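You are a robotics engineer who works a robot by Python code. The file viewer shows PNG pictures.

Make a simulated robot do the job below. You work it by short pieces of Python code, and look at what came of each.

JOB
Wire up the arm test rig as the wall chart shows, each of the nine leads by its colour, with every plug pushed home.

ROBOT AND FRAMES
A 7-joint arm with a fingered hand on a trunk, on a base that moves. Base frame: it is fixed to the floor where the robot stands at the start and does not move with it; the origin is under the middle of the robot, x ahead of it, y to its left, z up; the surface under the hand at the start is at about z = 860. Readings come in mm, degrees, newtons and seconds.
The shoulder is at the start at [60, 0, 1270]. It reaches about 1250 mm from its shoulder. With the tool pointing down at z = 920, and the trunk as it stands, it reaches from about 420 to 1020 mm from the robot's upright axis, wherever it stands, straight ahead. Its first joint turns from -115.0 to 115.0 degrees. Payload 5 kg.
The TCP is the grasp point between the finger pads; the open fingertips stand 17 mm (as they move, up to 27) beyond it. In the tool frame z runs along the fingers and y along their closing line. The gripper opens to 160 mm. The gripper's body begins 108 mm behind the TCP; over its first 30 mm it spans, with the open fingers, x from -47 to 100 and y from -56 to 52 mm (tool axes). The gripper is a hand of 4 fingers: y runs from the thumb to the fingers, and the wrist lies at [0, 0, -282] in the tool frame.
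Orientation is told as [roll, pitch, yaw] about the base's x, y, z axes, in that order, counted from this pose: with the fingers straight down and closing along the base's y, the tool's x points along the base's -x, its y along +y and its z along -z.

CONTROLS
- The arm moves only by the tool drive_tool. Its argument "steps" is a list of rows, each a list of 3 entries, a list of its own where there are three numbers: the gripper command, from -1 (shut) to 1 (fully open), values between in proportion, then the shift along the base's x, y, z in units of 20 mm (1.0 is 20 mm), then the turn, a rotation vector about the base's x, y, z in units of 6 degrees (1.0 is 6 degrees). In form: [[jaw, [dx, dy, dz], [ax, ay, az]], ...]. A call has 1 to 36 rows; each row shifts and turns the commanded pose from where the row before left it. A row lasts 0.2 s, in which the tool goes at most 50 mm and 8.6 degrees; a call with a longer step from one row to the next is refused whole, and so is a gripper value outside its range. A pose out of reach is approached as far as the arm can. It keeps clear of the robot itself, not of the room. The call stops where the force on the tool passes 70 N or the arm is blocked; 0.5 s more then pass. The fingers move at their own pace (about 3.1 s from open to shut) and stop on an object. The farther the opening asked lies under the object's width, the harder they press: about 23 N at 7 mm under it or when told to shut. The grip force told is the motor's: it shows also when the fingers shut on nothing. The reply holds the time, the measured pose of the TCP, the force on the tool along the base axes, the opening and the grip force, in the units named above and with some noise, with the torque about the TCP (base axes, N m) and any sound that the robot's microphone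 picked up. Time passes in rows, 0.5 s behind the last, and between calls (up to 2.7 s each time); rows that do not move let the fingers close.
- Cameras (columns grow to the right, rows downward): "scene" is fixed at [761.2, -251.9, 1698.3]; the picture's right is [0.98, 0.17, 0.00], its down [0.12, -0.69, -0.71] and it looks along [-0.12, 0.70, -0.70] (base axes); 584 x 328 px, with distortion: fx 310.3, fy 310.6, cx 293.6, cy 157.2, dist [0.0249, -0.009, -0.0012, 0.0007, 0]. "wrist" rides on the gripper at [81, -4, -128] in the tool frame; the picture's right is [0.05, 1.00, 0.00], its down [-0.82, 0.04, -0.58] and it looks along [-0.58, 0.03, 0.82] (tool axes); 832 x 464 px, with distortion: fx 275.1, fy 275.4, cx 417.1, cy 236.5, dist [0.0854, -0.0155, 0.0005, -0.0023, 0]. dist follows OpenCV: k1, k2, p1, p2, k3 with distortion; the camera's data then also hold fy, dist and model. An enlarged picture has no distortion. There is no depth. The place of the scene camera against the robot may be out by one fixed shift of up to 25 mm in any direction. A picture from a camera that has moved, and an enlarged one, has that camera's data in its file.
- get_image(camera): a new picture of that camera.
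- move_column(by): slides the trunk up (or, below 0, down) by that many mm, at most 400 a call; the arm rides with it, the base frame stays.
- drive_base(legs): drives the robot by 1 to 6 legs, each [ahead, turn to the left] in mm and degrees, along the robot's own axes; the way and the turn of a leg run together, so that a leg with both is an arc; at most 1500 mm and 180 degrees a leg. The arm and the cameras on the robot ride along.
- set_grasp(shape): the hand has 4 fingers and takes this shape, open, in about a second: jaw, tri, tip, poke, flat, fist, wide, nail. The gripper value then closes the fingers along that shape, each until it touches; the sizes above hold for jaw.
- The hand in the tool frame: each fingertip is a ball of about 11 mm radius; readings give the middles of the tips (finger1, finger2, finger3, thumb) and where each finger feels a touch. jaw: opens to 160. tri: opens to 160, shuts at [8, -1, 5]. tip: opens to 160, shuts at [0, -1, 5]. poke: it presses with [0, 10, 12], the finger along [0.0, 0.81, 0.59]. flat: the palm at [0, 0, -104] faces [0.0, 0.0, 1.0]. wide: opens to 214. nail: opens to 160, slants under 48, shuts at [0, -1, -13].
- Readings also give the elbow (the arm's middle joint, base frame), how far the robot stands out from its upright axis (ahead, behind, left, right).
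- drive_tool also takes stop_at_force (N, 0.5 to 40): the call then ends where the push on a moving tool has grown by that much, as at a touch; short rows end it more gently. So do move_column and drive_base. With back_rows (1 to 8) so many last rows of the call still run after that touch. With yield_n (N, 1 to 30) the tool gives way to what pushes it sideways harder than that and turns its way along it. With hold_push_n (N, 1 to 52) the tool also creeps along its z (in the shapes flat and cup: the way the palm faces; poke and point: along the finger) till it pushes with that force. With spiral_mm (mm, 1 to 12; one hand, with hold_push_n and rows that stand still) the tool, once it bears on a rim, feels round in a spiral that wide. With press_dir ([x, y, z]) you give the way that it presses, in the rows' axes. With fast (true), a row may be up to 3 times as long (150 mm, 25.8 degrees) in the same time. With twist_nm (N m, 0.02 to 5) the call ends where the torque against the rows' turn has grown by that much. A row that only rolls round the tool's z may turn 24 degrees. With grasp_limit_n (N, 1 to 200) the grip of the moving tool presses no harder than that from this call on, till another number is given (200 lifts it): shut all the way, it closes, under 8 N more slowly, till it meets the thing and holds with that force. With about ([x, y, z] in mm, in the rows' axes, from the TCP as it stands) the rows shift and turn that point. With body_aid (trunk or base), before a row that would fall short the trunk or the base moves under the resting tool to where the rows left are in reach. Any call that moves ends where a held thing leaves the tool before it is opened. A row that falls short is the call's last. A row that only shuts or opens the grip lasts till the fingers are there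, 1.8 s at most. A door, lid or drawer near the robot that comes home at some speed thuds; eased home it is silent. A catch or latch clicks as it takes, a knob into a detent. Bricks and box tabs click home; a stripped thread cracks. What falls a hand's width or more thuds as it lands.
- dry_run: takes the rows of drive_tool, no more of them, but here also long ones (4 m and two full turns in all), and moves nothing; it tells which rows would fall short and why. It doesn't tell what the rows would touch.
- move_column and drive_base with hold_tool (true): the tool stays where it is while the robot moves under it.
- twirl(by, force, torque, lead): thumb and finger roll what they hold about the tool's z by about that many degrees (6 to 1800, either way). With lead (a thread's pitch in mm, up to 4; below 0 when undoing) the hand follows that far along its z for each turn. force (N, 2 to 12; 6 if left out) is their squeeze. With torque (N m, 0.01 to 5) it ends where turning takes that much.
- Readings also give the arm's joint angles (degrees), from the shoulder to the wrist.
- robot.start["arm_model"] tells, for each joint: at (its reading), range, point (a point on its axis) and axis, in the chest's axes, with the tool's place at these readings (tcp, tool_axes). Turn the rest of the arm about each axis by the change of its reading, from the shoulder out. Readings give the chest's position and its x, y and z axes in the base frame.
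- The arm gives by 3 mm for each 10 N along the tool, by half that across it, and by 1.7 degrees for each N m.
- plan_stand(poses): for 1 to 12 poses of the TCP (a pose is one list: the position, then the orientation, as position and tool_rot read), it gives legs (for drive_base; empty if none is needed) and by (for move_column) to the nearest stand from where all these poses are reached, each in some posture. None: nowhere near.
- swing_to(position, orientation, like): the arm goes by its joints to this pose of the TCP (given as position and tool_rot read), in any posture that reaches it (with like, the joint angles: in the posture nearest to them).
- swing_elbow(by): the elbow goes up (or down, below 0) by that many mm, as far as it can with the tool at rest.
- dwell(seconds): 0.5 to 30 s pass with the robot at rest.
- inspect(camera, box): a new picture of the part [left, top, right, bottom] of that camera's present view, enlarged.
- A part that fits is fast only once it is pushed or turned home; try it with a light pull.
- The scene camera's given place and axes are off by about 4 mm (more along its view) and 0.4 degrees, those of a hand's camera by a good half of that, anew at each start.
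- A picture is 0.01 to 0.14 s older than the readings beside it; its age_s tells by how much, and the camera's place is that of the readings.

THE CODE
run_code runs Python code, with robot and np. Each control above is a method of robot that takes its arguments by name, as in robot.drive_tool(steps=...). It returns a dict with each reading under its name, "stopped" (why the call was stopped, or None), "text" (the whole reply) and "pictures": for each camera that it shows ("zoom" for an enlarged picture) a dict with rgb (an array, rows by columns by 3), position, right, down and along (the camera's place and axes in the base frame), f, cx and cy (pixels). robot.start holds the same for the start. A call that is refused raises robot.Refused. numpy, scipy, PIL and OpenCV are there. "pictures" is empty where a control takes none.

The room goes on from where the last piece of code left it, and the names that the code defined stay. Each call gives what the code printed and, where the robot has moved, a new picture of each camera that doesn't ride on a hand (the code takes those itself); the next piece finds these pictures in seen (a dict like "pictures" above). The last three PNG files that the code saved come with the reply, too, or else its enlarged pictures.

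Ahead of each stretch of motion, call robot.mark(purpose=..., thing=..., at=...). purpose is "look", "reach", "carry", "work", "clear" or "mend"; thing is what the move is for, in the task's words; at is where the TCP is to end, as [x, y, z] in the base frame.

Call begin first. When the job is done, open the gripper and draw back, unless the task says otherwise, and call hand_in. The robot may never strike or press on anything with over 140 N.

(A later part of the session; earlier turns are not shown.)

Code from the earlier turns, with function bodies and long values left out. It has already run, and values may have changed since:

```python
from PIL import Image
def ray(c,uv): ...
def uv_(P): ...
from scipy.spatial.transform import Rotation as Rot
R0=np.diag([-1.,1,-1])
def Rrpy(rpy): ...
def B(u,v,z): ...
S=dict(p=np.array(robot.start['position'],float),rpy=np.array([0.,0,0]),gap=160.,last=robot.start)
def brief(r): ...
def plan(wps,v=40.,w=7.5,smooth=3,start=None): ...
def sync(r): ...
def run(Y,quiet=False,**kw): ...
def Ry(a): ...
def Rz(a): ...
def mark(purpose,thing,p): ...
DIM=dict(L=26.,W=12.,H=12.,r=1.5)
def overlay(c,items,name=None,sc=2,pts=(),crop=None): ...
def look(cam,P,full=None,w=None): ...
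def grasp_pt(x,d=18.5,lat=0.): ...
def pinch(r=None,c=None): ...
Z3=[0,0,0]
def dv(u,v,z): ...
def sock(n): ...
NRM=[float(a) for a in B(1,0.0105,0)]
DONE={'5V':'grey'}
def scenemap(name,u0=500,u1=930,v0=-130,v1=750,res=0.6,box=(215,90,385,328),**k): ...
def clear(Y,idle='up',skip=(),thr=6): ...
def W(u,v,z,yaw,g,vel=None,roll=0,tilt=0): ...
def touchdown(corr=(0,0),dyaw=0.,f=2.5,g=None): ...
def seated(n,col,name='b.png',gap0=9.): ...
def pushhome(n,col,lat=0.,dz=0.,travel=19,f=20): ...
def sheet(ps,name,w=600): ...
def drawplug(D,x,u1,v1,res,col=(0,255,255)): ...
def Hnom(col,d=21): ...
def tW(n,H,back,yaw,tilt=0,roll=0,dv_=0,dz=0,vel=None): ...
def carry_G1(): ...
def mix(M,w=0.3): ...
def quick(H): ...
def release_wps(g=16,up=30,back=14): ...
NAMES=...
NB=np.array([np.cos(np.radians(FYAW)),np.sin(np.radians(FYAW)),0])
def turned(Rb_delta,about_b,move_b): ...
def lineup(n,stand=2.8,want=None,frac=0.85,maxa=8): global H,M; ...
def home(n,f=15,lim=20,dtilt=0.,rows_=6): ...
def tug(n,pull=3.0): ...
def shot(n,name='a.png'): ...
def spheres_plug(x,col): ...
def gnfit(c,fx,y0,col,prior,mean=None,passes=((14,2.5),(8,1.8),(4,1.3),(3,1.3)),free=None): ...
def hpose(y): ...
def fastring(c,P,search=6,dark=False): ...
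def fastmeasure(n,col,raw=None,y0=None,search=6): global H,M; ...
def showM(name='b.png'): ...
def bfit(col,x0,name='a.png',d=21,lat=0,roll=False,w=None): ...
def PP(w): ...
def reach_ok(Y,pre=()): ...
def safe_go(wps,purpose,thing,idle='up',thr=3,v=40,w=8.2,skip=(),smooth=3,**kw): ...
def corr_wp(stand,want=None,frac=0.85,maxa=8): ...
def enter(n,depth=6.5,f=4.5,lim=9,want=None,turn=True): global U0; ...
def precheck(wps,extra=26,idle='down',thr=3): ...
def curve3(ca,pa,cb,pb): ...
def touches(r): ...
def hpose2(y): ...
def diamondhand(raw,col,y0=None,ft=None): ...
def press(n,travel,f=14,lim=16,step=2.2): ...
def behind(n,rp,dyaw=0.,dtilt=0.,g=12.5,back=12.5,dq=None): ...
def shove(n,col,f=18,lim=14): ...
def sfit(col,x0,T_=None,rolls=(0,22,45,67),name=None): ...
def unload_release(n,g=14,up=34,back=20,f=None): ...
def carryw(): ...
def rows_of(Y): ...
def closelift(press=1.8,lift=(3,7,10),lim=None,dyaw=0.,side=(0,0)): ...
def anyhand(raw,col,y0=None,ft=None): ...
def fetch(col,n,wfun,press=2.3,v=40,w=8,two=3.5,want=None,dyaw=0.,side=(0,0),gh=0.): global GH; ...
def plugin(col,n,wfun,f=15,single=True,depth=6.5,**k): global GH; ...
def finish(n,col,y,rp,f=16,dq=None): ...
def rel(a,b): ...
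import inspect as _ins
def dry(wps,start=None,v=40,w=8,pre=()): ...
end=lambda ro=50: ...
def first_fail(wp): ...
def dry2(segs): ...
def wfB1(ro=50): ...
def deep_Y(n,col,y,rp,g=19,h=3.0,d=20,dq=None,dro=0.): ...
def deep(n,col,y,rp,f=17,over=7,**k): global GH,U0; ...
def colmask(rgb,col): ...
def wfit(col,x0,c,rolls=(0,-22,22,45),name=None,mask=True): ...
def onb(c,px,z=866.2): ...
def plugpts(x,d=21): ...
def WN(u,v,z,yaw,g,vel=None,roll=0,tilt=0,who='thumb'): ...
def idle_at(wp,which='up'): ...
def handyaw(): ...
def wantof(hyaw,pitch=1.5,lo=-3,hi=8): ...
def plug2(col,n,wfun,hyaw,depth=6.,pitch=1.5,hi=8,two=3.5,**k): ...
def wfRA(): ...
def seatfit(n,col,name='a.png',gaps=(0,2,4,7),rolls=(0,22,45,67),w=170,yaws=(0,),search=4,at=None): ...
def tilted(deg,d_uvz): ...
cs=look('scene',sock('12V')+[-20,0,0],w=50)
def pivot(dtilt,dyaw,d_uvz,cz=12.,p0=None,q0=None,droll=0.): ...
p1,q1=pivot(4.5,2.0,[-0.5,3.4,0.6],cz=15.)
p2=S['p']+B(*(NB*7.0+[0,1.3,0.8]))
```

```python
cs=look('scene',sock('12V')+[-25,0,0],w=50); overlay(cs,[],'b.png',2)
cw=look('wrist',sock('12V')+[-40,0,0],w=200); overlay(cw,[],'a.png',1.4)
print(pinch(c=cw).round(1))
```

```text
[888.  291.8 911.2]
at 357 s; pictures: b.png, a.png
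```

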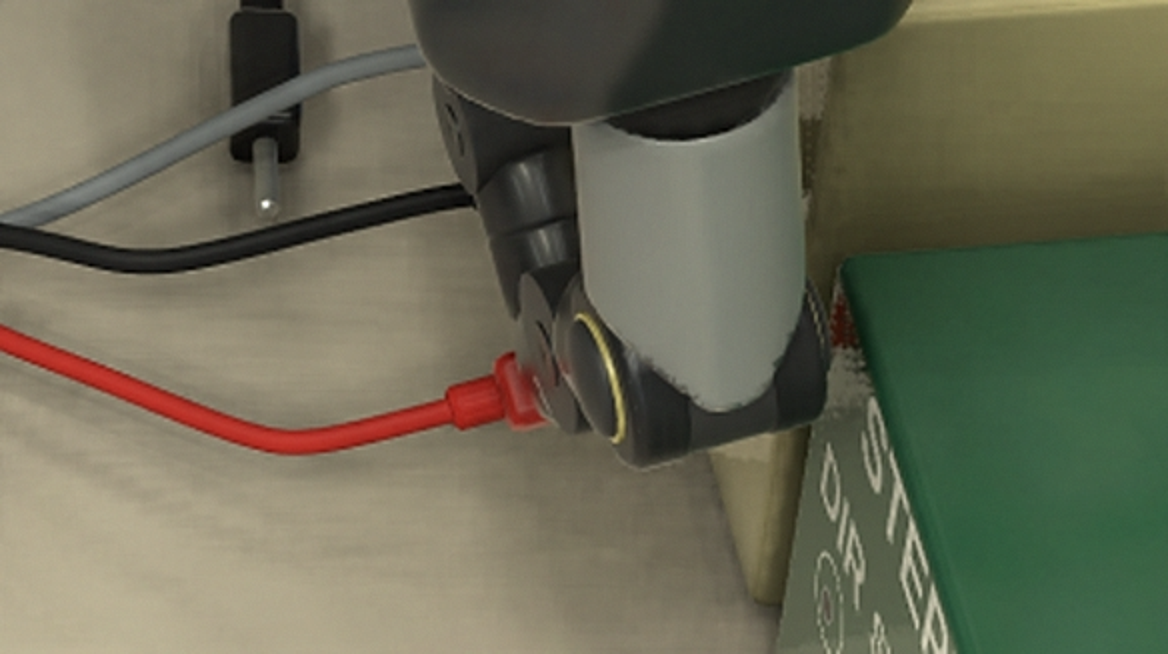

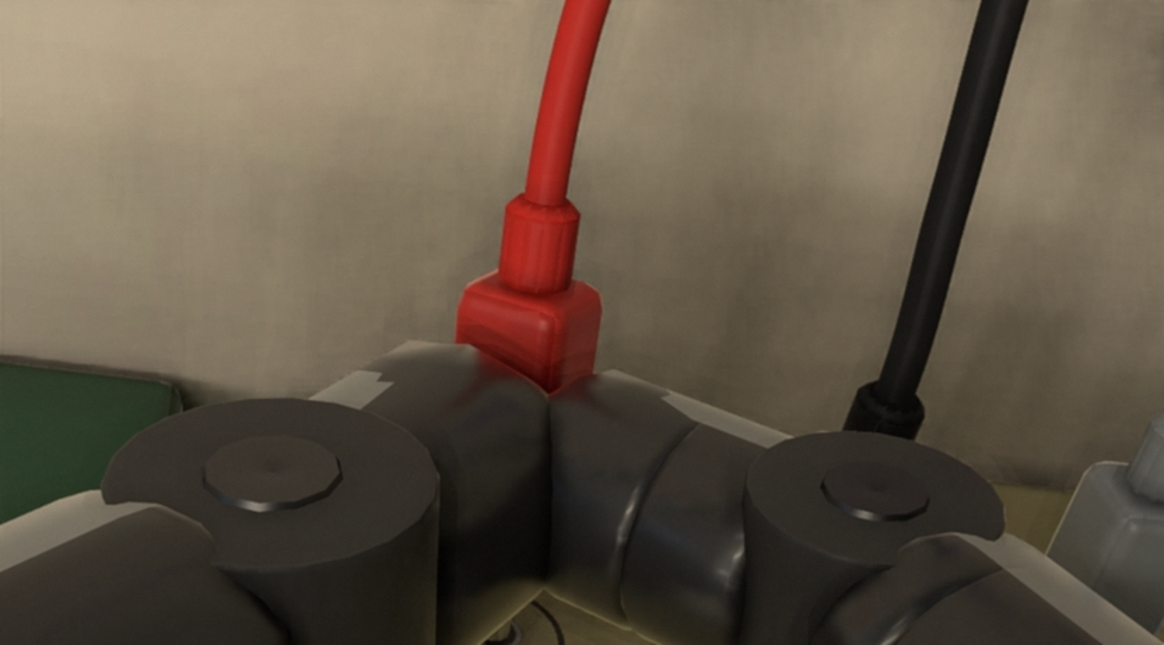

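```python
def tri2(ca,a,cb,b):
    o1,d1=ray(ca,a); o2,d2=ray(cb,b); A=np.stack([d1,-d2],1); t=np.linalg.lstsq(A,o2-o1,rcond=None)[0]; P1=o1+d1*t[0]; P2=o2+d2*t[1]
    return uv_(P2).round(1),round(np.linalg.norm(P1-P2),1)
print(tri2(cs,(449/2,408/2),cw,(544/1.4,203/1.4)),tri2(cs,(503/2,393/2),cw,(535/1.4,283/1.4)))
cs['mask']=[]; cw['mask']=[]
for c_,lim in ((cs,None),(cw,None)):
    pass
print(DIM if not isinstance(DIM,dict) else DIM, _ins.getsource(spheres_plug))
o,d=ray(cw,(544/1.4,203/1.4))
for z_ in (890,893,896,899,902): print(z_,uv_(o+d*(z_-o[2])/d[2]).round(1))
```

```text
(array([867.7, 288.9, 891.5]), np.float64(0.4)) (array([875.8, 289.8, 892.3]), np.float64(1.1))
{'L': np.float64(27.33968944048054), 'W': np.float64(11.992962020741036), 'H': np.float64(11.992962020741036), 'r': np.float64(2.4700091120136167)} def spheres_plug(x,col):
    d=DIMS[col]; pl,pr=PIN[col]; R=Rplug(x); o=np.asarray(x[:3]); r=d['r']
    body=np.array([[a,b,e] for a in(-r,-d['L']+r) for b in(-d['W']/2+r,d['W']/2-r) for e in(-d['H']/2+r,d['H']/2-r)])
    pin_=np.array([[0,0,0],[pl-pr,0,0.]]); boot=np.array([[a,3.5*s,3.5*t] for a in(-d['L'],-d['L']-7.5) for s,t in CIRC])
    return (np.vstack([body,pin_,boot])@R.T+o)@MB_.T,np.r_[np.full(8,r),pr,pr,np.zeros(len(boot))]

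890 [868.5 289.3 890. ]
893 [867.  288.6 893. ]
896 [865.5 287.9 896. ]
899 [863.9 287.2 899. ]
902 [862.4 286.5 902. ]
at 357 s; pictures: none, as the robot has not moved
```

```python
sync(S['last']); pc0=pinch(c=cw)
tgt=np.array([863.6,288.3,890.6]); p0=S['p'].copy(); q0=S['rpy'].copy()
pA,qA=pivot(-1,-1.5,[-3,0,2.5],cz=4.9); pB,qB=pivot(-1.5,-3,[tgt[0]-pc0[0]-1,tgt[1]-pc0[1],-2],cz=4.9); pC,qC=pivot(-1.5,-3.5,tgt-pc0,cz=4.9)
Y=np.vstack([np.r_[p0,q0,0],np.r_[p0+[0,0,1.2],q0,6],plan([(pA,qA,14,3),(pB,qB,14,9),(pC,qC,14,6)],smooth=1,start=(p0+[0,0,1.2],q0,6))[1:]])
clear(Y[1:],'both',thr=6); print(qC.round(1))
mark('mend','red plug in SUPPLY 12V, to push from behind',pC); r=run(Y,grasp_limit_n=12)
cs=look('scene',sock('12V')+[-25,0,0],w=50); overlay(cs,[],'b.png',2)
y,rp=seatfit('12V','red',gaps=(10,12,14),rolls=(45,55,70),yaws=(0,5),w=200)
```

```text
clear: {'supply': (2.3, 'idle', 0), 'controller': (2.3, 'idle', 0), 'plug 0V': (5.2, 'finger', 1)} of 8
[ 6.8 -5.3 21.3]
stopped: None | uvz [864.  289.4 895.4] | time=359.1 position=[757.0, 507.1, 895.4] tool_rot=[6.9, -5.4, 21.3] contact_force=[0.3, -0.3, 0.6] wrist_torque=[0.04, 0.02, 0.01] finger_gap=14.1 grip_force=0.0 fingertips=[[30.2, 124.8, -15.5], [-0.3, 17.6, 6.7], [-30.5, 125.7, -15.0], [-0.2, -20.6, 4.4]] joint angles=[-14.7, 42.9, -36.5, 88.2, 37.9, 54.7, -106.1]
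   > joints allow a turn about the tool's z of: [120.0, -100.0]
   err [ 0.8  1.1 -0.3] rows 8
seat 12V ring [914.7 293.8 900.5] 34 | gap 14.3 yaw 3.6 pitch 1.2 roll 22 good 0.43 | rear - pinch [7.8 1.9 8.5]
at 359 s; pictures: scene, b.png, a.png
```

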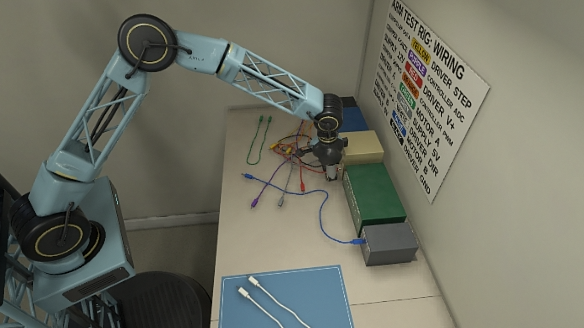

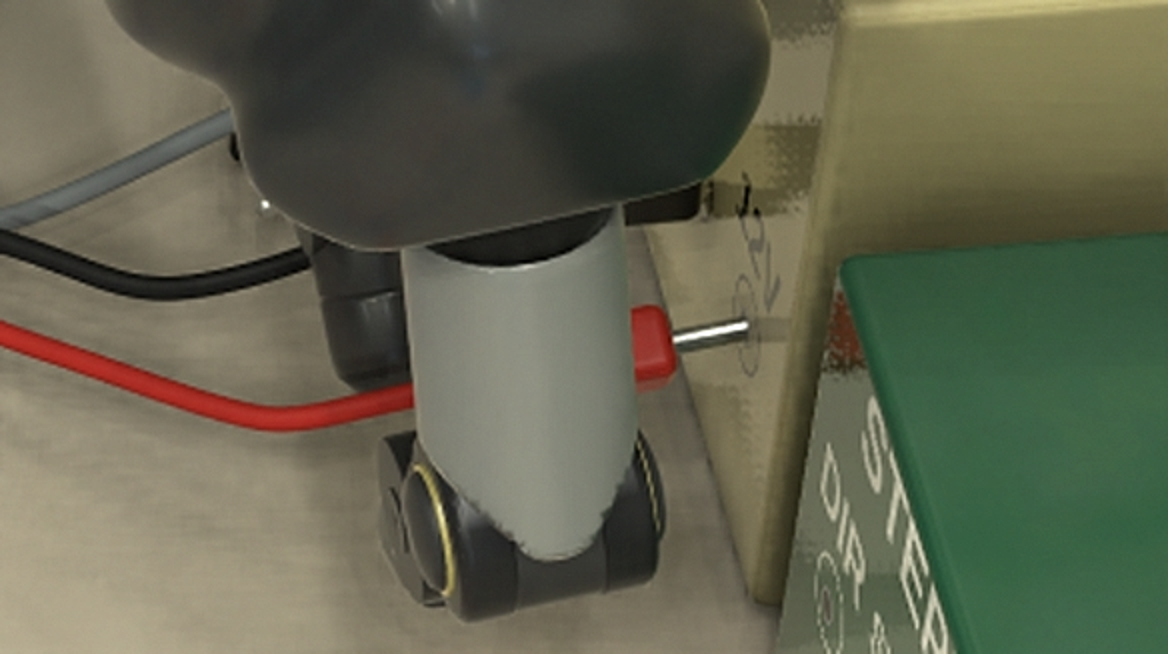

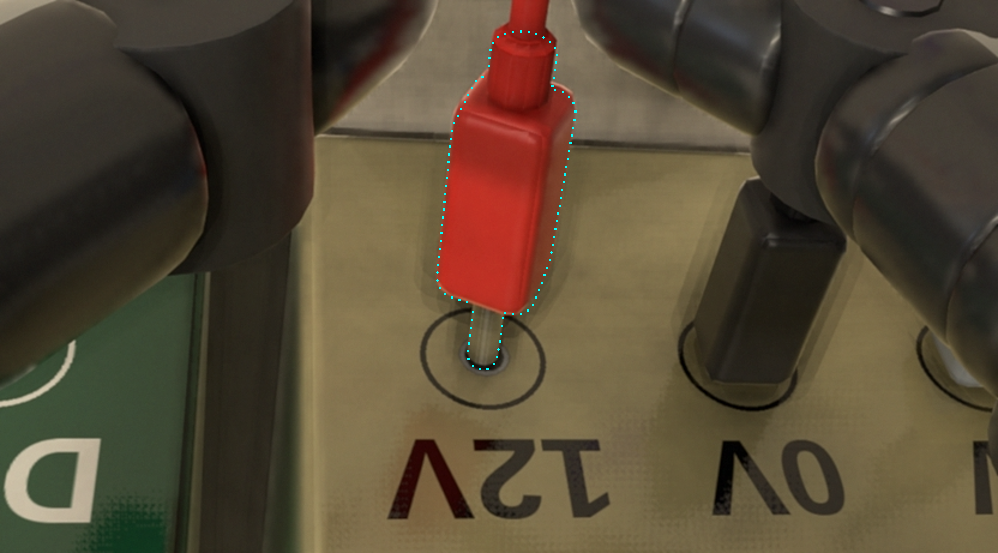

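```python
def neckpush(n,col,rp,back=12.5,lift=(0,0),f=18,dz=0.,dv_=0.):
    """open fingers are round the neck: shut behind the shoulder and push"""
    d=rp+NB*-back+[0,dv_,dz]; p1=S['p']+B(*d)
    Y=np.vstack([plan([(p1,S['rpy'],S['gap'],4)],smooth=1),np.r_[p1,S['rpy'],0],np.r_[p1,S['rpy'],0]])
    mark('work',f'{col} plug into {NAMES[n]}',p1+B(18,lift[0],lift[1])); r=run(Y,grasp_limit_n=12,quiet=True); print(touches(r),r['fingertips'],uv_(r['contact_force']).round(1))
    return r
r=neckpush('12V','red',rp,dz=-2.7,dv_=-0.9)
y,rp=seatfit('12V','red',gaps=(12,14),rolls=(22,45),yaws=(0,5),w=200)
```

```text
[None, None, None, None] [[29.6, 119.3, -9.5], [-0.3, 9.8, 7.3], [-30.6, 117.0, -10.0], [0.4, -13.5, 4.7]] [0.1 0.1 0. ]
seat 12V ring [914.7 293.9 899.9] 36 | gap 15.5 yaw 4.3 pitch 1.2 roll 20 good 0.50 | rear - pinch [11.3 -0.3  4.3]
at 361 s; pictures: scene, a.png
```

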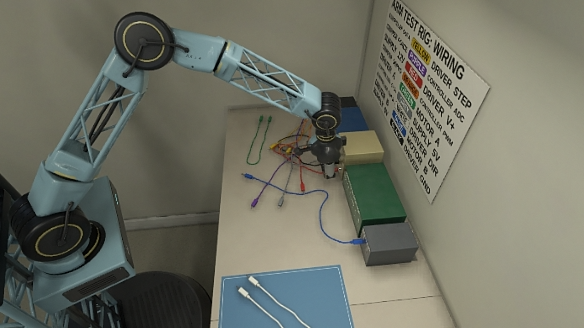

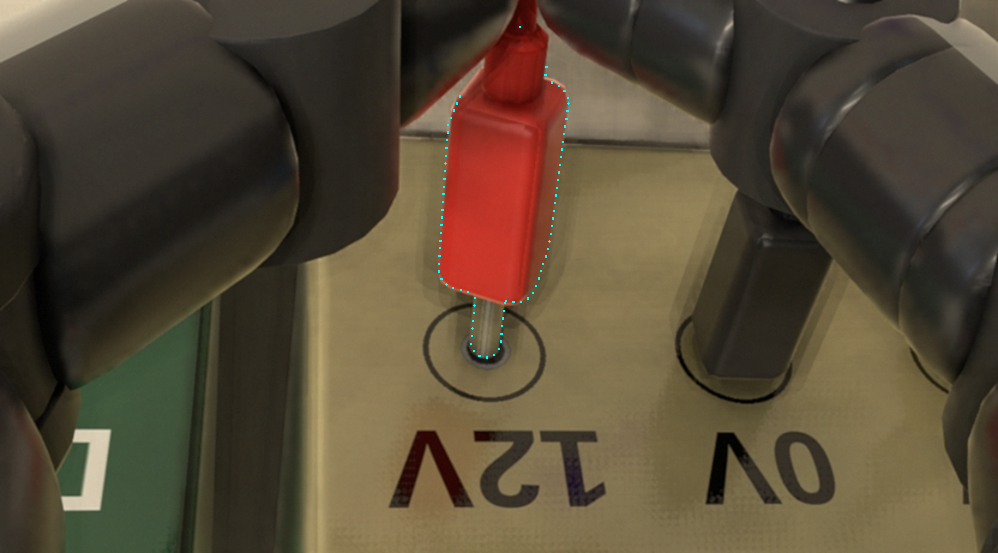

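```python
p1=S['p']+B(4.0,1.2,2.4); p2=p1+B(5.5,0.6,0.8)
r=run(plan([(p1,S['rpy'],0,1.6),(p2,S['rpy'],0,1.9)],smooth=1),stop_at_force=9,grasp_limit_n=14)
y,rp=seatfit('12V','red',gaps=(8,11,14),rolls=(0,22,45),yaws=(0,4),w=220)
```

```text
stopped: None | uvz [866.4 291.7 903.3] | time=363.0 position=[758.7, 510.0, 903.3] tool_rot=[6.8, -5.3, 21.3] contact_force=[-5.0, -1.6, -0.5] wrist_torque=[-0.02, -0.01, 0.01] finger_gap=0.1 grip_force=14.0 fingertips=[[29.5, 95.0, 4.7], [-0.3, 9.8, 7.3], [-30.7, 94.7, 4.6], [0.4, -13.5, 4.7]] joint angles=[-15.4, 43.1, -37.7, 87.3, 38.3, 56.0, -105.9]
   > joints allow a turn about the tool's z of: [130.0, -100.0]
   err [-1.4  0.1 -1.4] rows 6
seat 12V ring [914.7 293.4 900.6] 27 | gap 9.7 yaw 3.7 pitch 0.2 roll 5 good 0.49 | rear - pinch [10.7 -0.4  2.8]
at 363 s; pictures: scene, a.png
```

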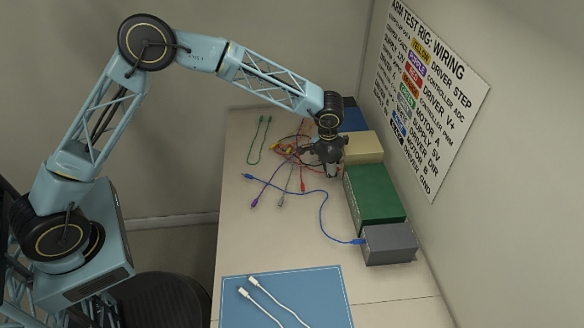

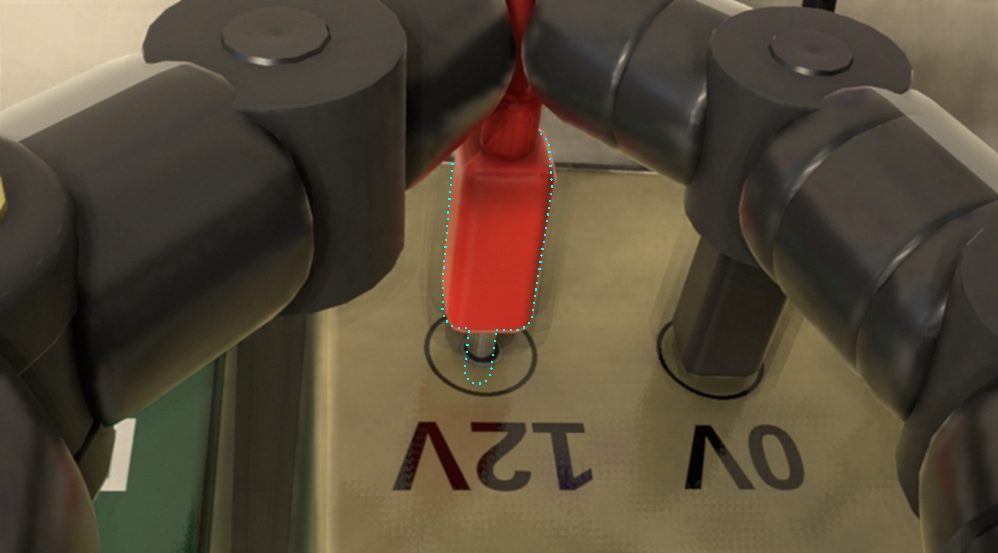

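```python
off3=np.array([0,1.2,2.2])
r=robot.drive_tool(steps=[[-1,dv(*(NB*1.2+off3/2)),Z3]]*2+[[-1,dv(*(NB*1.0)),Z3]]+[[-1,Z3,Z3]]*4,hold_push_n=18,press_dir=NRM,grasp_limit_n=14); S['last']=r; sync(r); brief(r)
if 'snap' in r['text']: DONE['12V']='red'
y,rp=seatfit('12V','red',gaps=(0,2,5),rolls=(0,22),yaws=(0,),w=200)
```

```text
stopped: None | uvz [876.7 293.  904.5] | time=364.6 position=[768.3, 514.0, 904.5] tool_rot=[6.8, -5.1, 21.4] contact_force=[-9.4, -2.7, -1.0] wrist_torque=[0.01, 0.07, 0.01] finger_gap=0.1 grip_force=14.0 fingertips=[[29.5, 95.0, 4.7], [-0.3, 9.8, 7.3], [-30.7, 94.7, 4.6], [0.4, -13.5, 4.7]] joint angles=[-14.6, 44.1, -37.5, 85.1, 38.0, 57.3, -105.4]
   > mean force: [-9.5, -2.66, -1.34]
   > touch: [-, -, -, [-8.9, -5.4, 5.7]]
   > joints allow a turn about the tool's z of: [150.0, -100.0]
   > heard: snap
seat 12V ring [914.7 294.5 900.1] 18 | gap 1.0 yaw -1.4 pitch 0.1 roll 11 good 0.46 | rear - pinch [8.9 1.5 0.8]
at 365 s; pictures: scene, a.png
```

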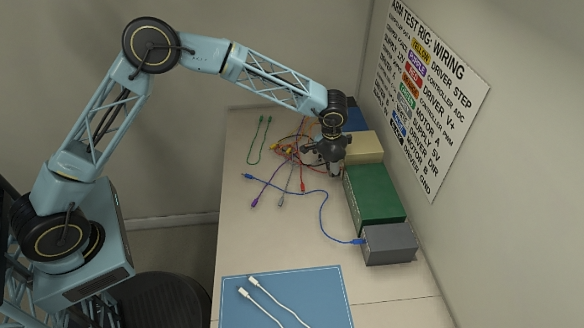

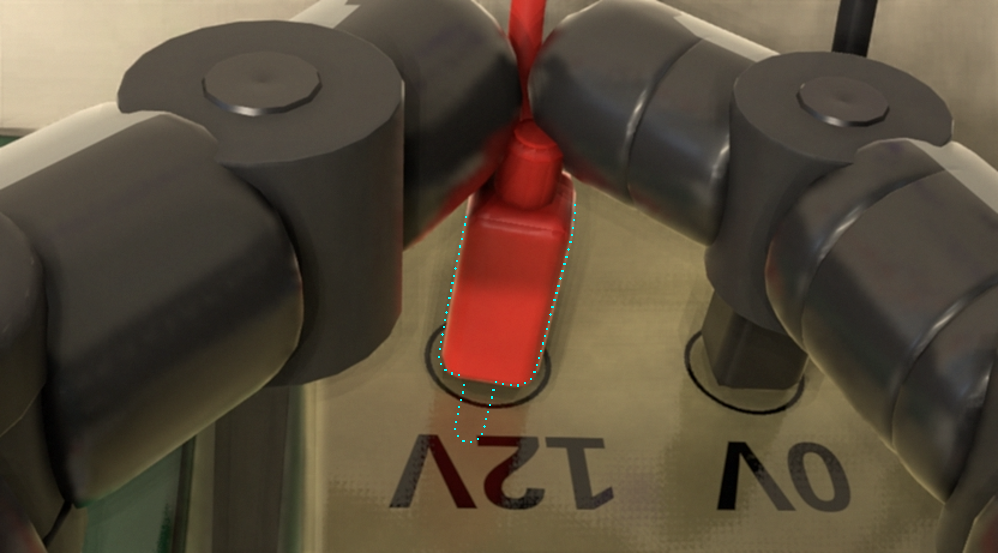

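```python
T=scenemap('a.png',520,900,-330,60,0.4,box=(215,240,385,328))
XW1=sfit('white',[595,-52,136],rolls=(0,22,45)); XW2=sfit('white',[569,-80,136],rolls=(0,22,45),name='b.png')
print(rel(XW1,XW2))
def rel_wps(n,g=14,up=34,back=16,push=True):
    """way out from a push behind the plug; sets the commanded pose right first"""
    F=max(0,-uv_(S['last']['contact_force'])[0]); p0=np.array(S['last']['position'])+np.array(NRM)*0.15*F; S['p']=p0; q0=S['rpy'].copy(); zt=Rrpy(q0)@np.array([0,0,1.]); nb=np.array(NRM); b=0.15*F+2.5
    return [(p0-nb*b,q0,0,5),(p0-nb*(b+0.5),q0,g),(p0-nb*(b+3)-zt*9,q0,g,9),(p0-nb*(b+back)-zt*up,q0,g,22)]
gp=grasp_pt(XW1,21.5); yw=XW1[3]-360
wps=rel_wps('12V')+[W(800,230,965,-30,15),W(660,-10,950,yw+45,15),W(gp[0],gp[1],915,yw+5,15,tilt=3),W(gp[0],gp[1],895,yw+2,15,10,tilt=4)]
Y=plan(wps,v=40,w=8.2); print(len(Y),reach_ok(Y)); clear(Y[1:],'both',thr=8)
```

```text
scene fit white [595.2 -52.6 866.3 136.3   0.    1.4] [(0.47, 1), (0.46, 7), (0.45, -31)]
scene fit white [569.1 -80.1 866.7 135.8   0.    5.1] [(0.47, 2), (0.47, 5), (0.44, -27)]
[[-0.1, 43.9], [-0.2, 31.9], [-27.5, 32.2], [-27.4, 44.2]]
38 True
clear: {'supply': (6.8, 'idle', 0), 'controller': (6.7, 'idle', 0), 'plug 0V': (6.2, 'finger', 0), 'plug 12V': (-0.4, 'thumb', 0)} of 37
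at 365 s; pictures: scene, a.png, b.png
```

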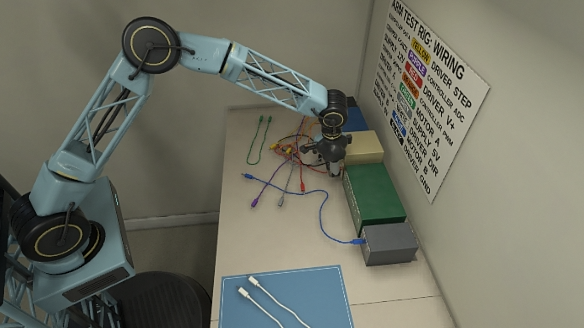

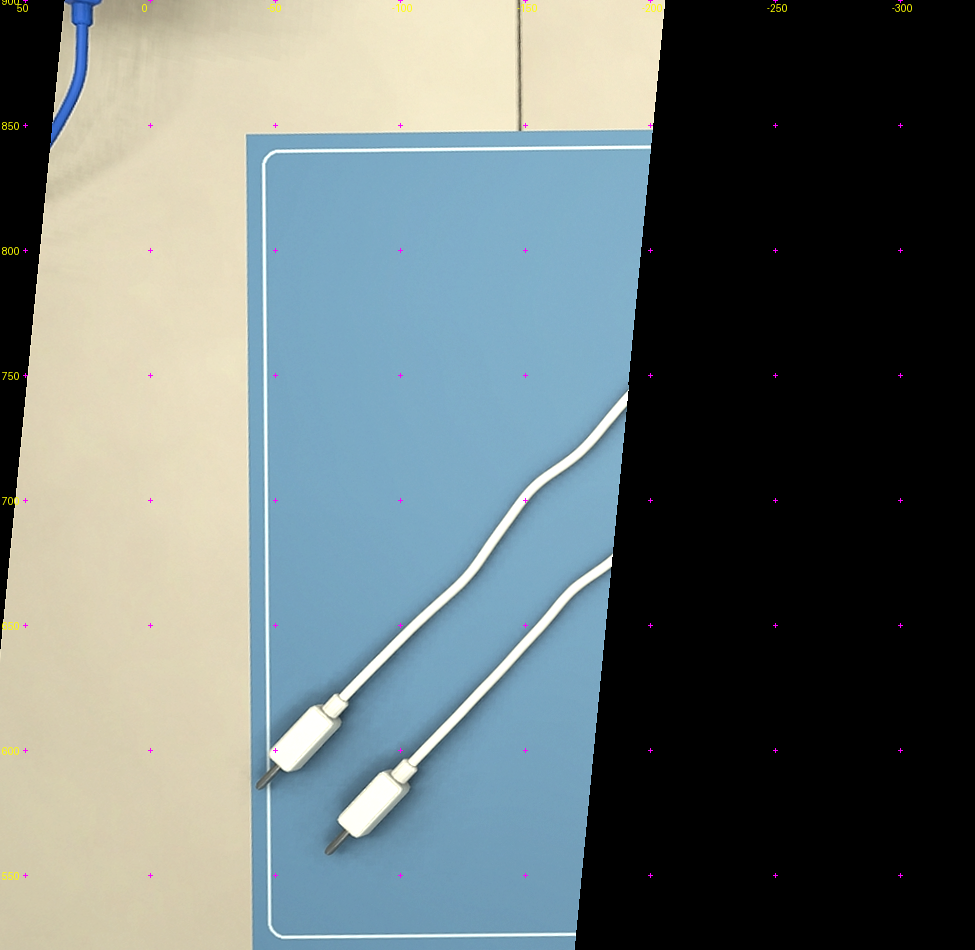

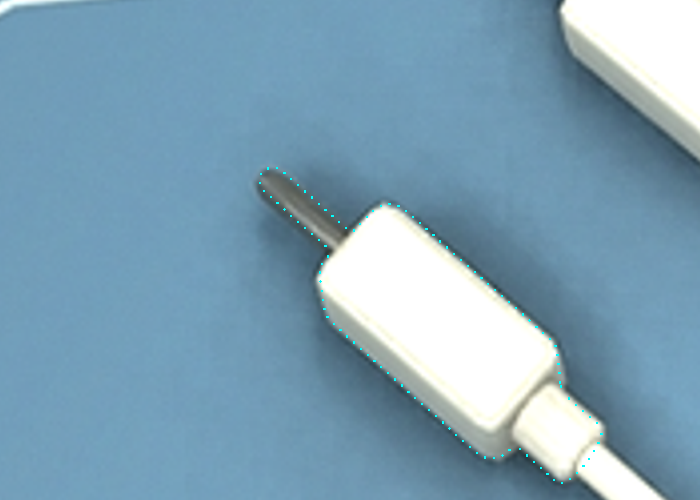

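```python
gp=grasp_pt(XW2,21.5); yw=XW2[3]-360
wps=rel_wps('12V')+[W(800,230,965,-30,15),W(650,-30,950,yw+45,15),W(gp[0],gp[1],915,yw+5,14.5,tilt=3),W(gp[0],gp[1],895,yw+2,14.5,10,tilt=3.5)]
r=safe_go(wps,'reach','white plug',thr=3,skip=('12V',),idle='both')
print(pinch().round(1))
x,off,dy,c=bfit('white',XW2,d=21.5,w=190)
im=robot.get_image(camera='wrist')['pictures']['wrist']; Image.fromarray(np.asarray(im['rgb']).astype(np.uint8)).resize((1248,696)).save('b.png')
T=scenemap('c.png',620,930,100,560,0.4)
```

```text
clear: {'supply': (6.8, 'idle', 0), 'controller': (6.7, 'idle', 0), 'plug 0V': (6.2, 'finger', 0)} of 37
stopped: None | uvz [584.4 -95.6 901.6] | time=372.9 position=[588.9, 62.0, 901.6] tool_rot=[0.0, -3.8, 153.2] contact_force=[-0.7, 0.2, -0.2] wrist_torque=[-0.03, 0.03, -0.02] finger_gap=15.0 grip_force=0.1 fingertips=[[29.8, 124.9, -15.0], [0.0, 17.2, 5.6], [-29.0, 123.6, -14.9], [-0.9, -19.6, 4.5]] joint angles=[-18.1, 43.5, -80.7, 126.1, 50.6, 62.2, 64.9]
   > joints allow a turn about the tool's z of: [120.0, -270.0]
   err [-0.3 -0.3  1.7] rows 37
[584.1 -95.4 896.7]
bench fit white [ 5.738e+02 -8.040e+01  8.667e+02  1.367e+02  0.000e+00  5.000e-01] good 0.51 off [ 3.6 -0.9] = ahead/left [-3.2 -1.8] dyaw -1.1 pinch [585.9 -94.3 897.2]
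at 373 s; pictures: scene, a.png, b.png, c.png
```

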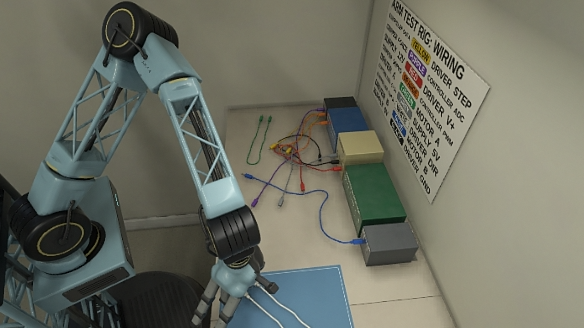

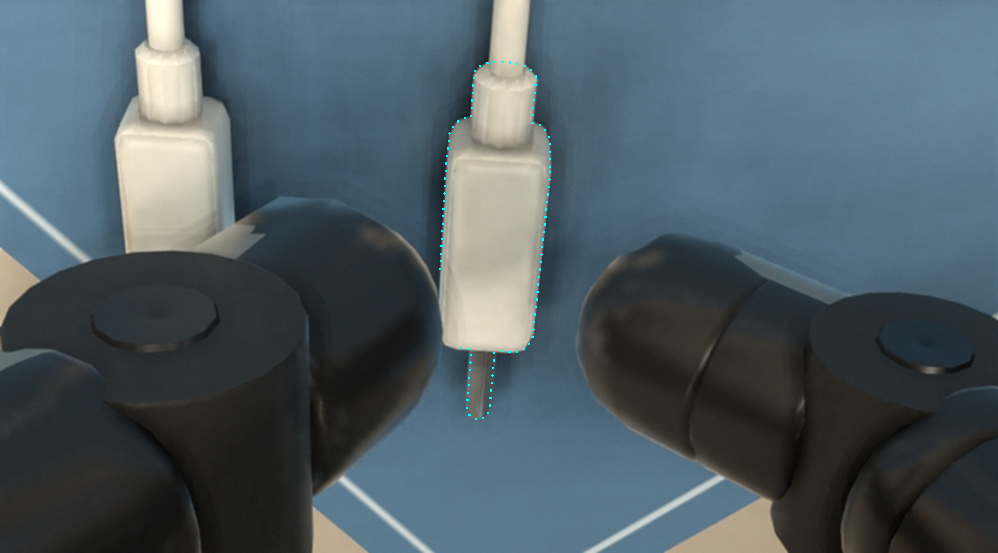

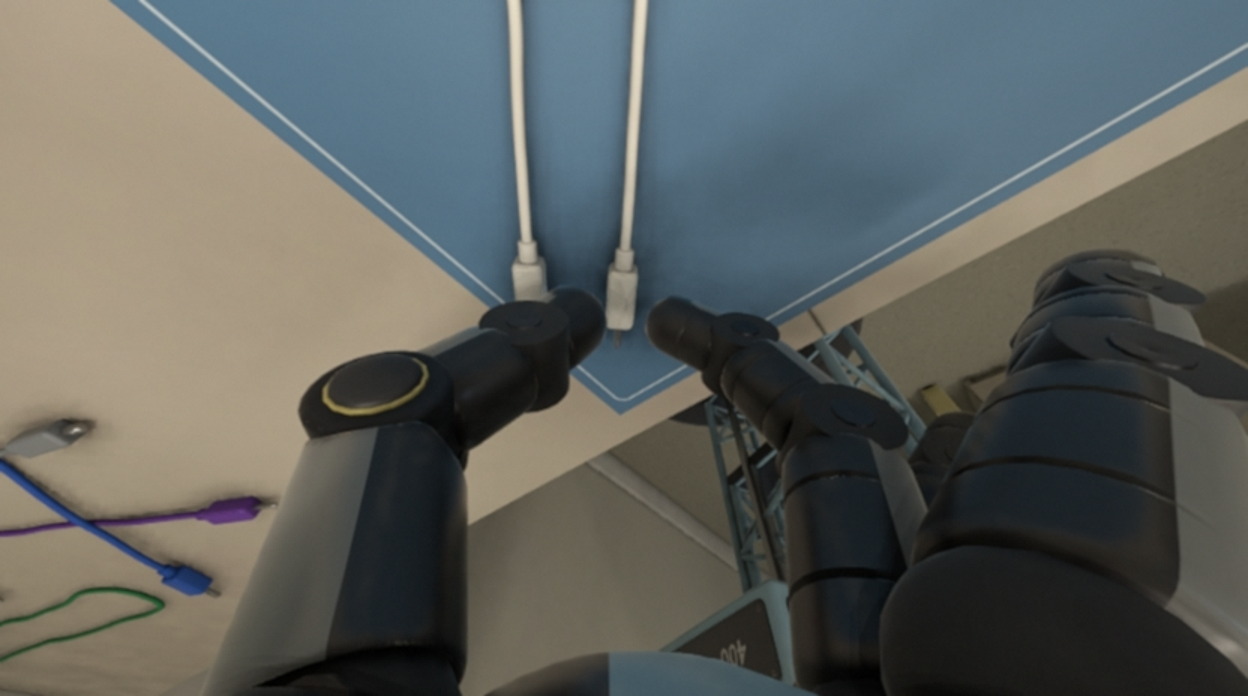

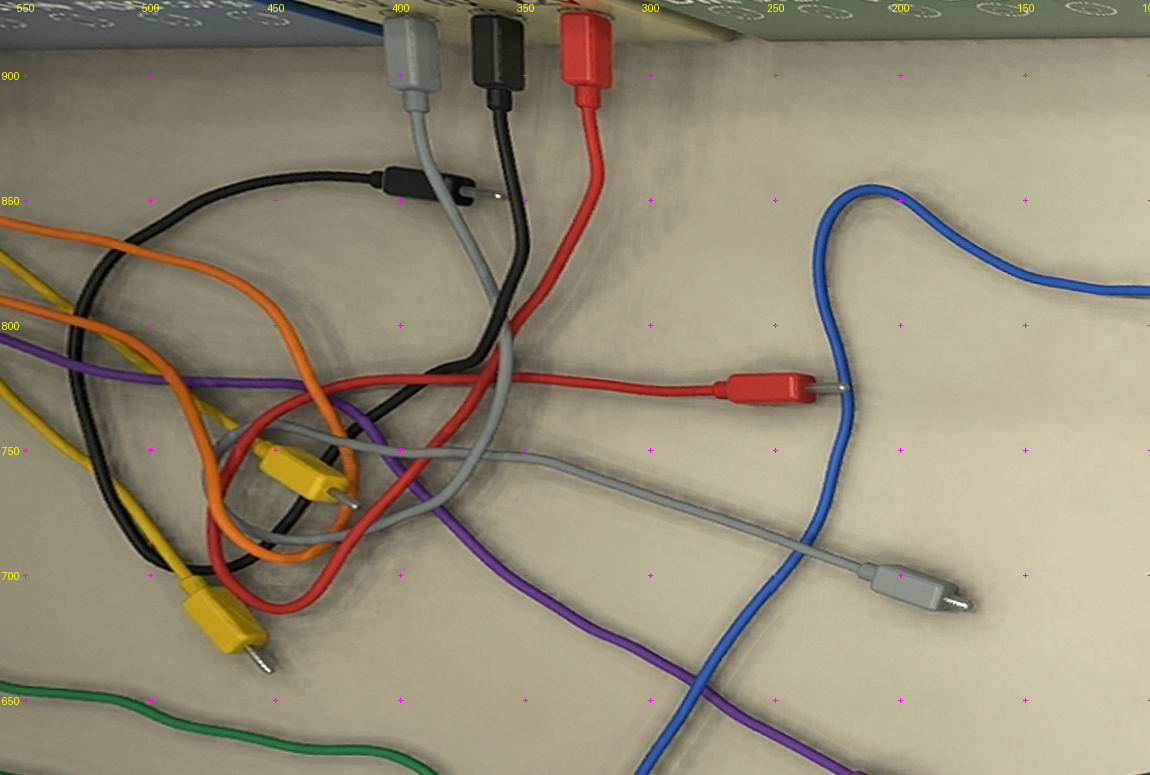

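```python
lf=Rz(x[3])[:2,1]
r=touchdown(off+lf*0.7,0.6,f=3.0,g=14.5); print(pinch().round(1),touches(r))
x,off,dy,c=bfit('white',x,d=21.5)
H=Hnom('white',21.5); H['tip']=Ry(3.0)@H['tip']
def wfW2(): return [W(598,-160,955,-195,0),W(695,-205,1035,-132,0),W(800,-100,1045,-62,0),W(838,110,995,0,0,roll=6),W(845,225,945,7,0,roll=9,tilt=3),tW('DIR',H,10,7,tilt=4,roll=9,dz=10,vel=22),tW('DIR',H,9,7,tilt=4,roll=9,vel=8)]
print(H['tip'],precheck(wfW2(),extra=15))
for yw,ti,ro in ((7,4,9),(7,4,12),(8,4,10)):
    p,q,_=tW('DIR',H,-4.5,yw,tilt=ti,roll=ro); clear([np.r_[p,q,12]],'down',thr=9)
```

```text
stopped: stopped in row 7: the force on the tool changed by as much as was asked; the commanded pose now lies on the row's line, as far along as the tool got | uvz [589.8 -97.9 879.3] | time=374.9 position=[594.7, 61.2, 879.3] tool_rot=[0.0, -3.9, 153.8] contact_force=[0.5, -0.3, 0.6] wrist_torque=[0.05, -0.03, 0.02] finger_gap=15.7 grip_force=0.0 fingertips=[[29.8, 124.9, -15.0], [0.0, 17.2, 5.6], [-29.0, 123.6, -14.9], [-0.9, -19.6, 4.5]] joint angles=[-15.5, 44.4, -77.3, 126.2, 52.6, 60.4, 63.1]
   > touch: [-, -, -, [8.3, -22.1, 18.7]]
   > joints allow a turn about the tool's z of: [120.0, -260.0]
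   > stopped in row 7: the force on the tool changed by as much as was asked; the commanded pose now lies on the row's line, as far along as the tool got
   err [0. 0. 0.] rows 7
[589.5 -97.7 874.4] [None, None, None, [8.3, -22.1, 18.7]]
bench fit white [ 5.734e+02 -8.130e+01  8.661e+02  1.361e+02 -2.000e-01  7.000e-01] good 0.51 off [-0.7  2. ] = ahead/left [ 1.9 -1. ] dyaw -2.3 pinch [589.5 -98.2 874.3]
clear: {'plug 0V': (5.5, 'idle', 35)} of 36
37 rows
[ 34.78668184   0.         -14.54052154] True
clear: {'supply': (0.2, 'idle', 0), 'plug 0V': (5.5, 'idle', 0)} of 1
clear: {'supply': (-0.3, 'idle', 0)} of 1
clear: {'driver': (8.4, 'thumb', 0), 'supply': (1.1, 'idle', 0), 'plug 0V': (7.1, 'idle', 0)} of 1
at 375 s; pictures: scene, a.png
```

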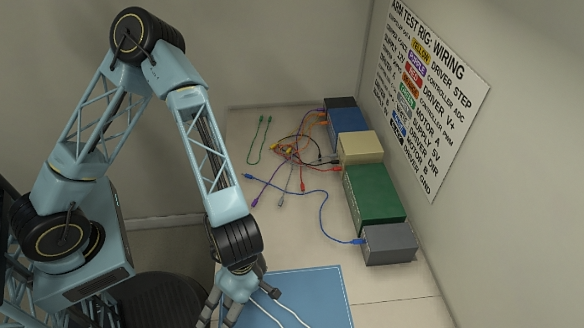

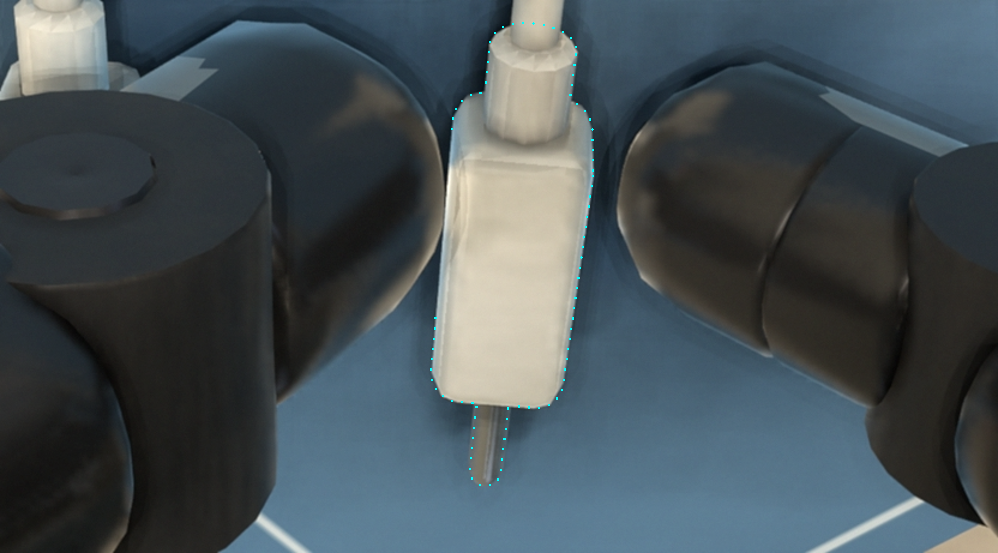

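```python
H=Hnom('white',22); H['tip']=Ry(2.0)@H['tip']; GH=0.
def wfW2(): return [W(598,-160,955,-195,0),W(695,-205,1035,-132,0),W(800,-100,1045,-62,0),W(838,110,995,0,0,roll=6),W(845,225,945,8,0,roll=10,tilt=3),tW('DIR',H,10,8,tilt=4,roll=10,dz=10,vel=22),tW('DIR',H,9,8,tilt=4,roll=10,vel=8)]
sd=Rz(x[3])[:2,:2]@np.array([1.4,-0.6])
if precheck(wfW2(),extra=15): 
    ok=plug2('white','DIR',wfW2,8,depth=5.5,pitch=2.5,press=2.6,side=tuple(sd))
    if ok: y,rp=seatfit('DIR','white',gaps=(8,10,12),rolls=(10,45),yaws=(3,7))
```

```text
clear: {'plug 0V': (6.5, 'idle', 35)} of 36
37 rows
lifted: t 376.9 stopped None gap 12.2 grip 9.4 [[29.0, 97.2, 3.7], [0.1, 13.1, 5.6], [-30.4, 97.1, 3.6], [-0.4, -17.1, 3.6]] [None, [0.9, 4.9, 5.5], None, [-0.1, -7.8, 5.7]]
carried: t 384.6 stopped None gap 12.3 grip 8.9 force [-0.6  0.3 -0.6] [None, [0.0, 4.5, 5.8], None, [0.1, -7.6, 7.3]] [[30.0, 93.9, 6.0], [0.1, 13.1, 5.6], [-29.6, 96.0, 3.4], [-0.4, -17.1, 3.6]]
in hand: d 22.2 lat -0.63 yaw -0.7 pitch -1.0 z -13.1 roll 4.9 good [0.37, 0.37, 0.24, 0.37, 0.36] tip [ 36.1  -1.1 -13.8]
ring [915.3 237.  899. ] R 7.74 score 85 | by ring [5.93 2.49 2.4 ] by plane [6.64 2.75 1.7 ] | axis yaw 6.5 pitch 2.7 | 0.43s
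enter: t 386.2 stopped stopped in row 5: the force on the tool changed by as much a depth 1.0 force [-1.5  0.1  1.1] gap 11.6 False
stopped: stopped in row 5: the force on the tool changed by as much as was asked; the commanded pose now lies on the row's line, as far along as the tool got | uvz [879.8 229.2 911.1] | time=386.2 position=[788.1, 453.2, 911.1] tool_rot=[9.9, -3.8, 22.8] contact_force=[-1.5, -0.3, 1.1] wrist_torque=[0.01, -0.03, 0.0] finger_gap=11.6 grip_force=9.9 fingertips=[[30.0, 93.9, 6.0], [0.1, 13.1, 5.6], [-29.6, 96.0, 3.4], [-0.4, -17.1, 3.6]] joint angles=[3.8, 39.0, -17.1, 85.7, 25.3, 55.3, -104.1]
   > touch: [-, [-0.4, 5.3, 6.6], -, [0.4, -7.1, 6.8]]
   > joints allow a turn about the tool's z of: [300.0, -80.0]
   > stopped in row 5: the force on the tool changed by as much as was asked; the commanded pose now lies on the row's line, as far along as the tool got
seat DIR ring [915.3 235.6 901.4] 63 | gap 11.3 yaw 7.4 pitch 0.1 roll 15 good 0.38 | rear - pinch [-4.8 -0.3 -6. ]
at 386 s; pictures: scene, b.png, a.png
```

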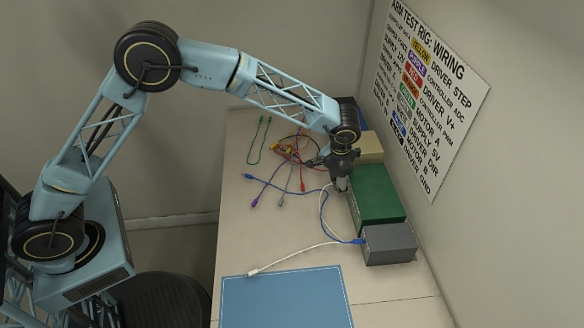

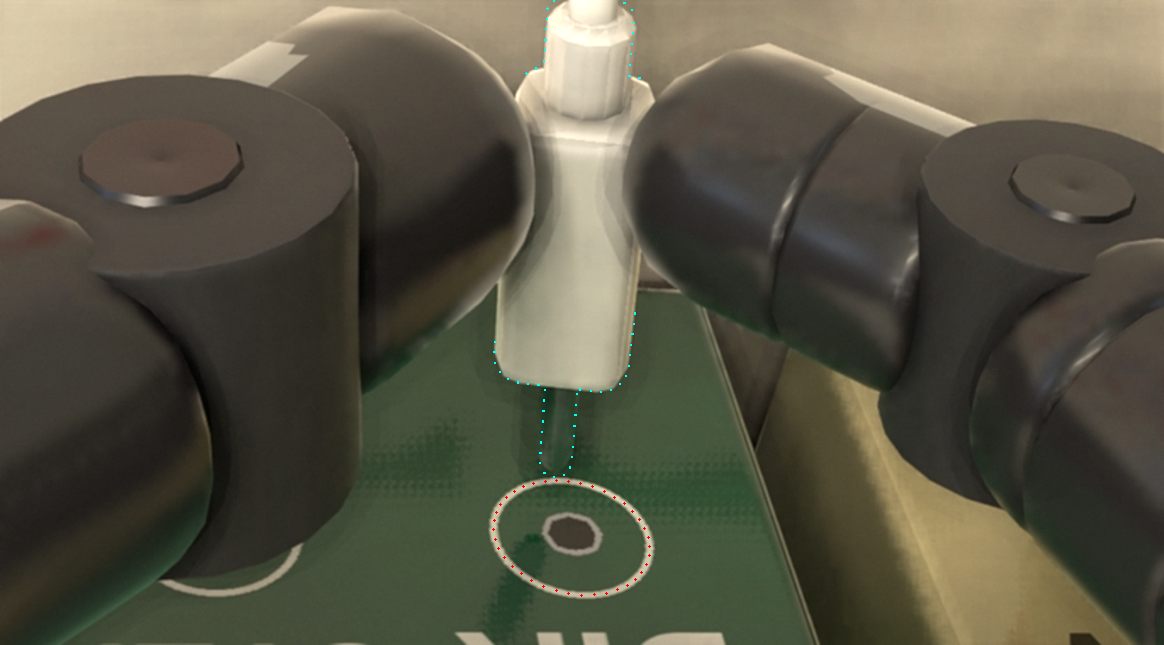

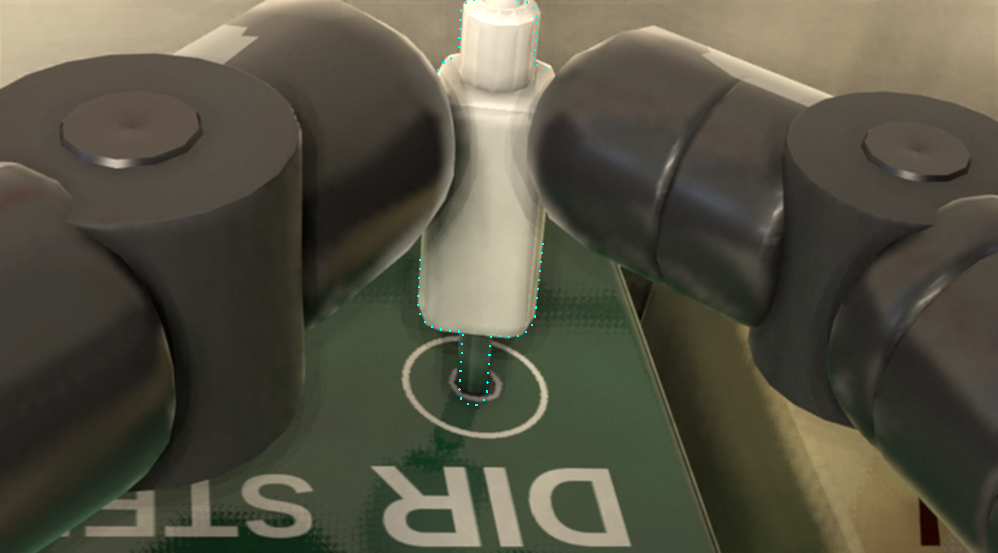

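```python
p1=S['p']+B(0.3,0.6,1.8); p2=p1+B(*(NB*4.0))
r=run(plan([(p1,S['rpy'],0,1.5),(p2,S['rpy'],0,1.5)],smooth=1),stop_at_force=3.5,grasp_limit_n=10)
y,rp=seatfit('DIR','white',gaps=(6,8,10),rolls=(10,45),yaws=(3,7))
T=scenemap('b.png',520,930,-150,400,0.5)
```

```text
stopped: stopped in row 4: the force on the tool changed by as much as was asked; the commanded pose now lies on the row's line, as far along as the tool got | uvz [881.  231.3 914.1] | time=387.6 position=[788.7, 455.6, 914.1] tool_rot=[9.9, -3.8, 22.8] contact_force=[-1.3, 0.3, 1.3] wrist_torque=[0.0, 0.01, 0.0] finger_gap=11.6 grip_force=9.8 fingertips=[[30.0, 93.9, 6.0], [0.1, 13.1, 5.6], [-29.6, 96.0, 3.4], [-0.4, -17.1, 3.6]] joint angles=[3.9, 39.0, -17.1, 85.5, 25.2, 55.5, -104.0]
   > touch: [-, [-1.0, 4.5, 5.7], -, [0.0, -7.3, 7.2]]
   > joints allow a turn about the tool's z of: [300.0, -80.0]
   > stopped in row 4: the force on the tool changed by as much as was asked; the commanded pose now lies on the row's line, as far along as the tool got
   err [0. 0. 0.] rows 4
seat DIR ring [915.3 237.3 901.1] 55 | gap 10.1 yaw 7.2 pitch 0.3 roll 16 good 0.32 | rear - pinch [-4.   0.2 -8.3]
at 388 s; pictures: scene, a.png, b.png
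```

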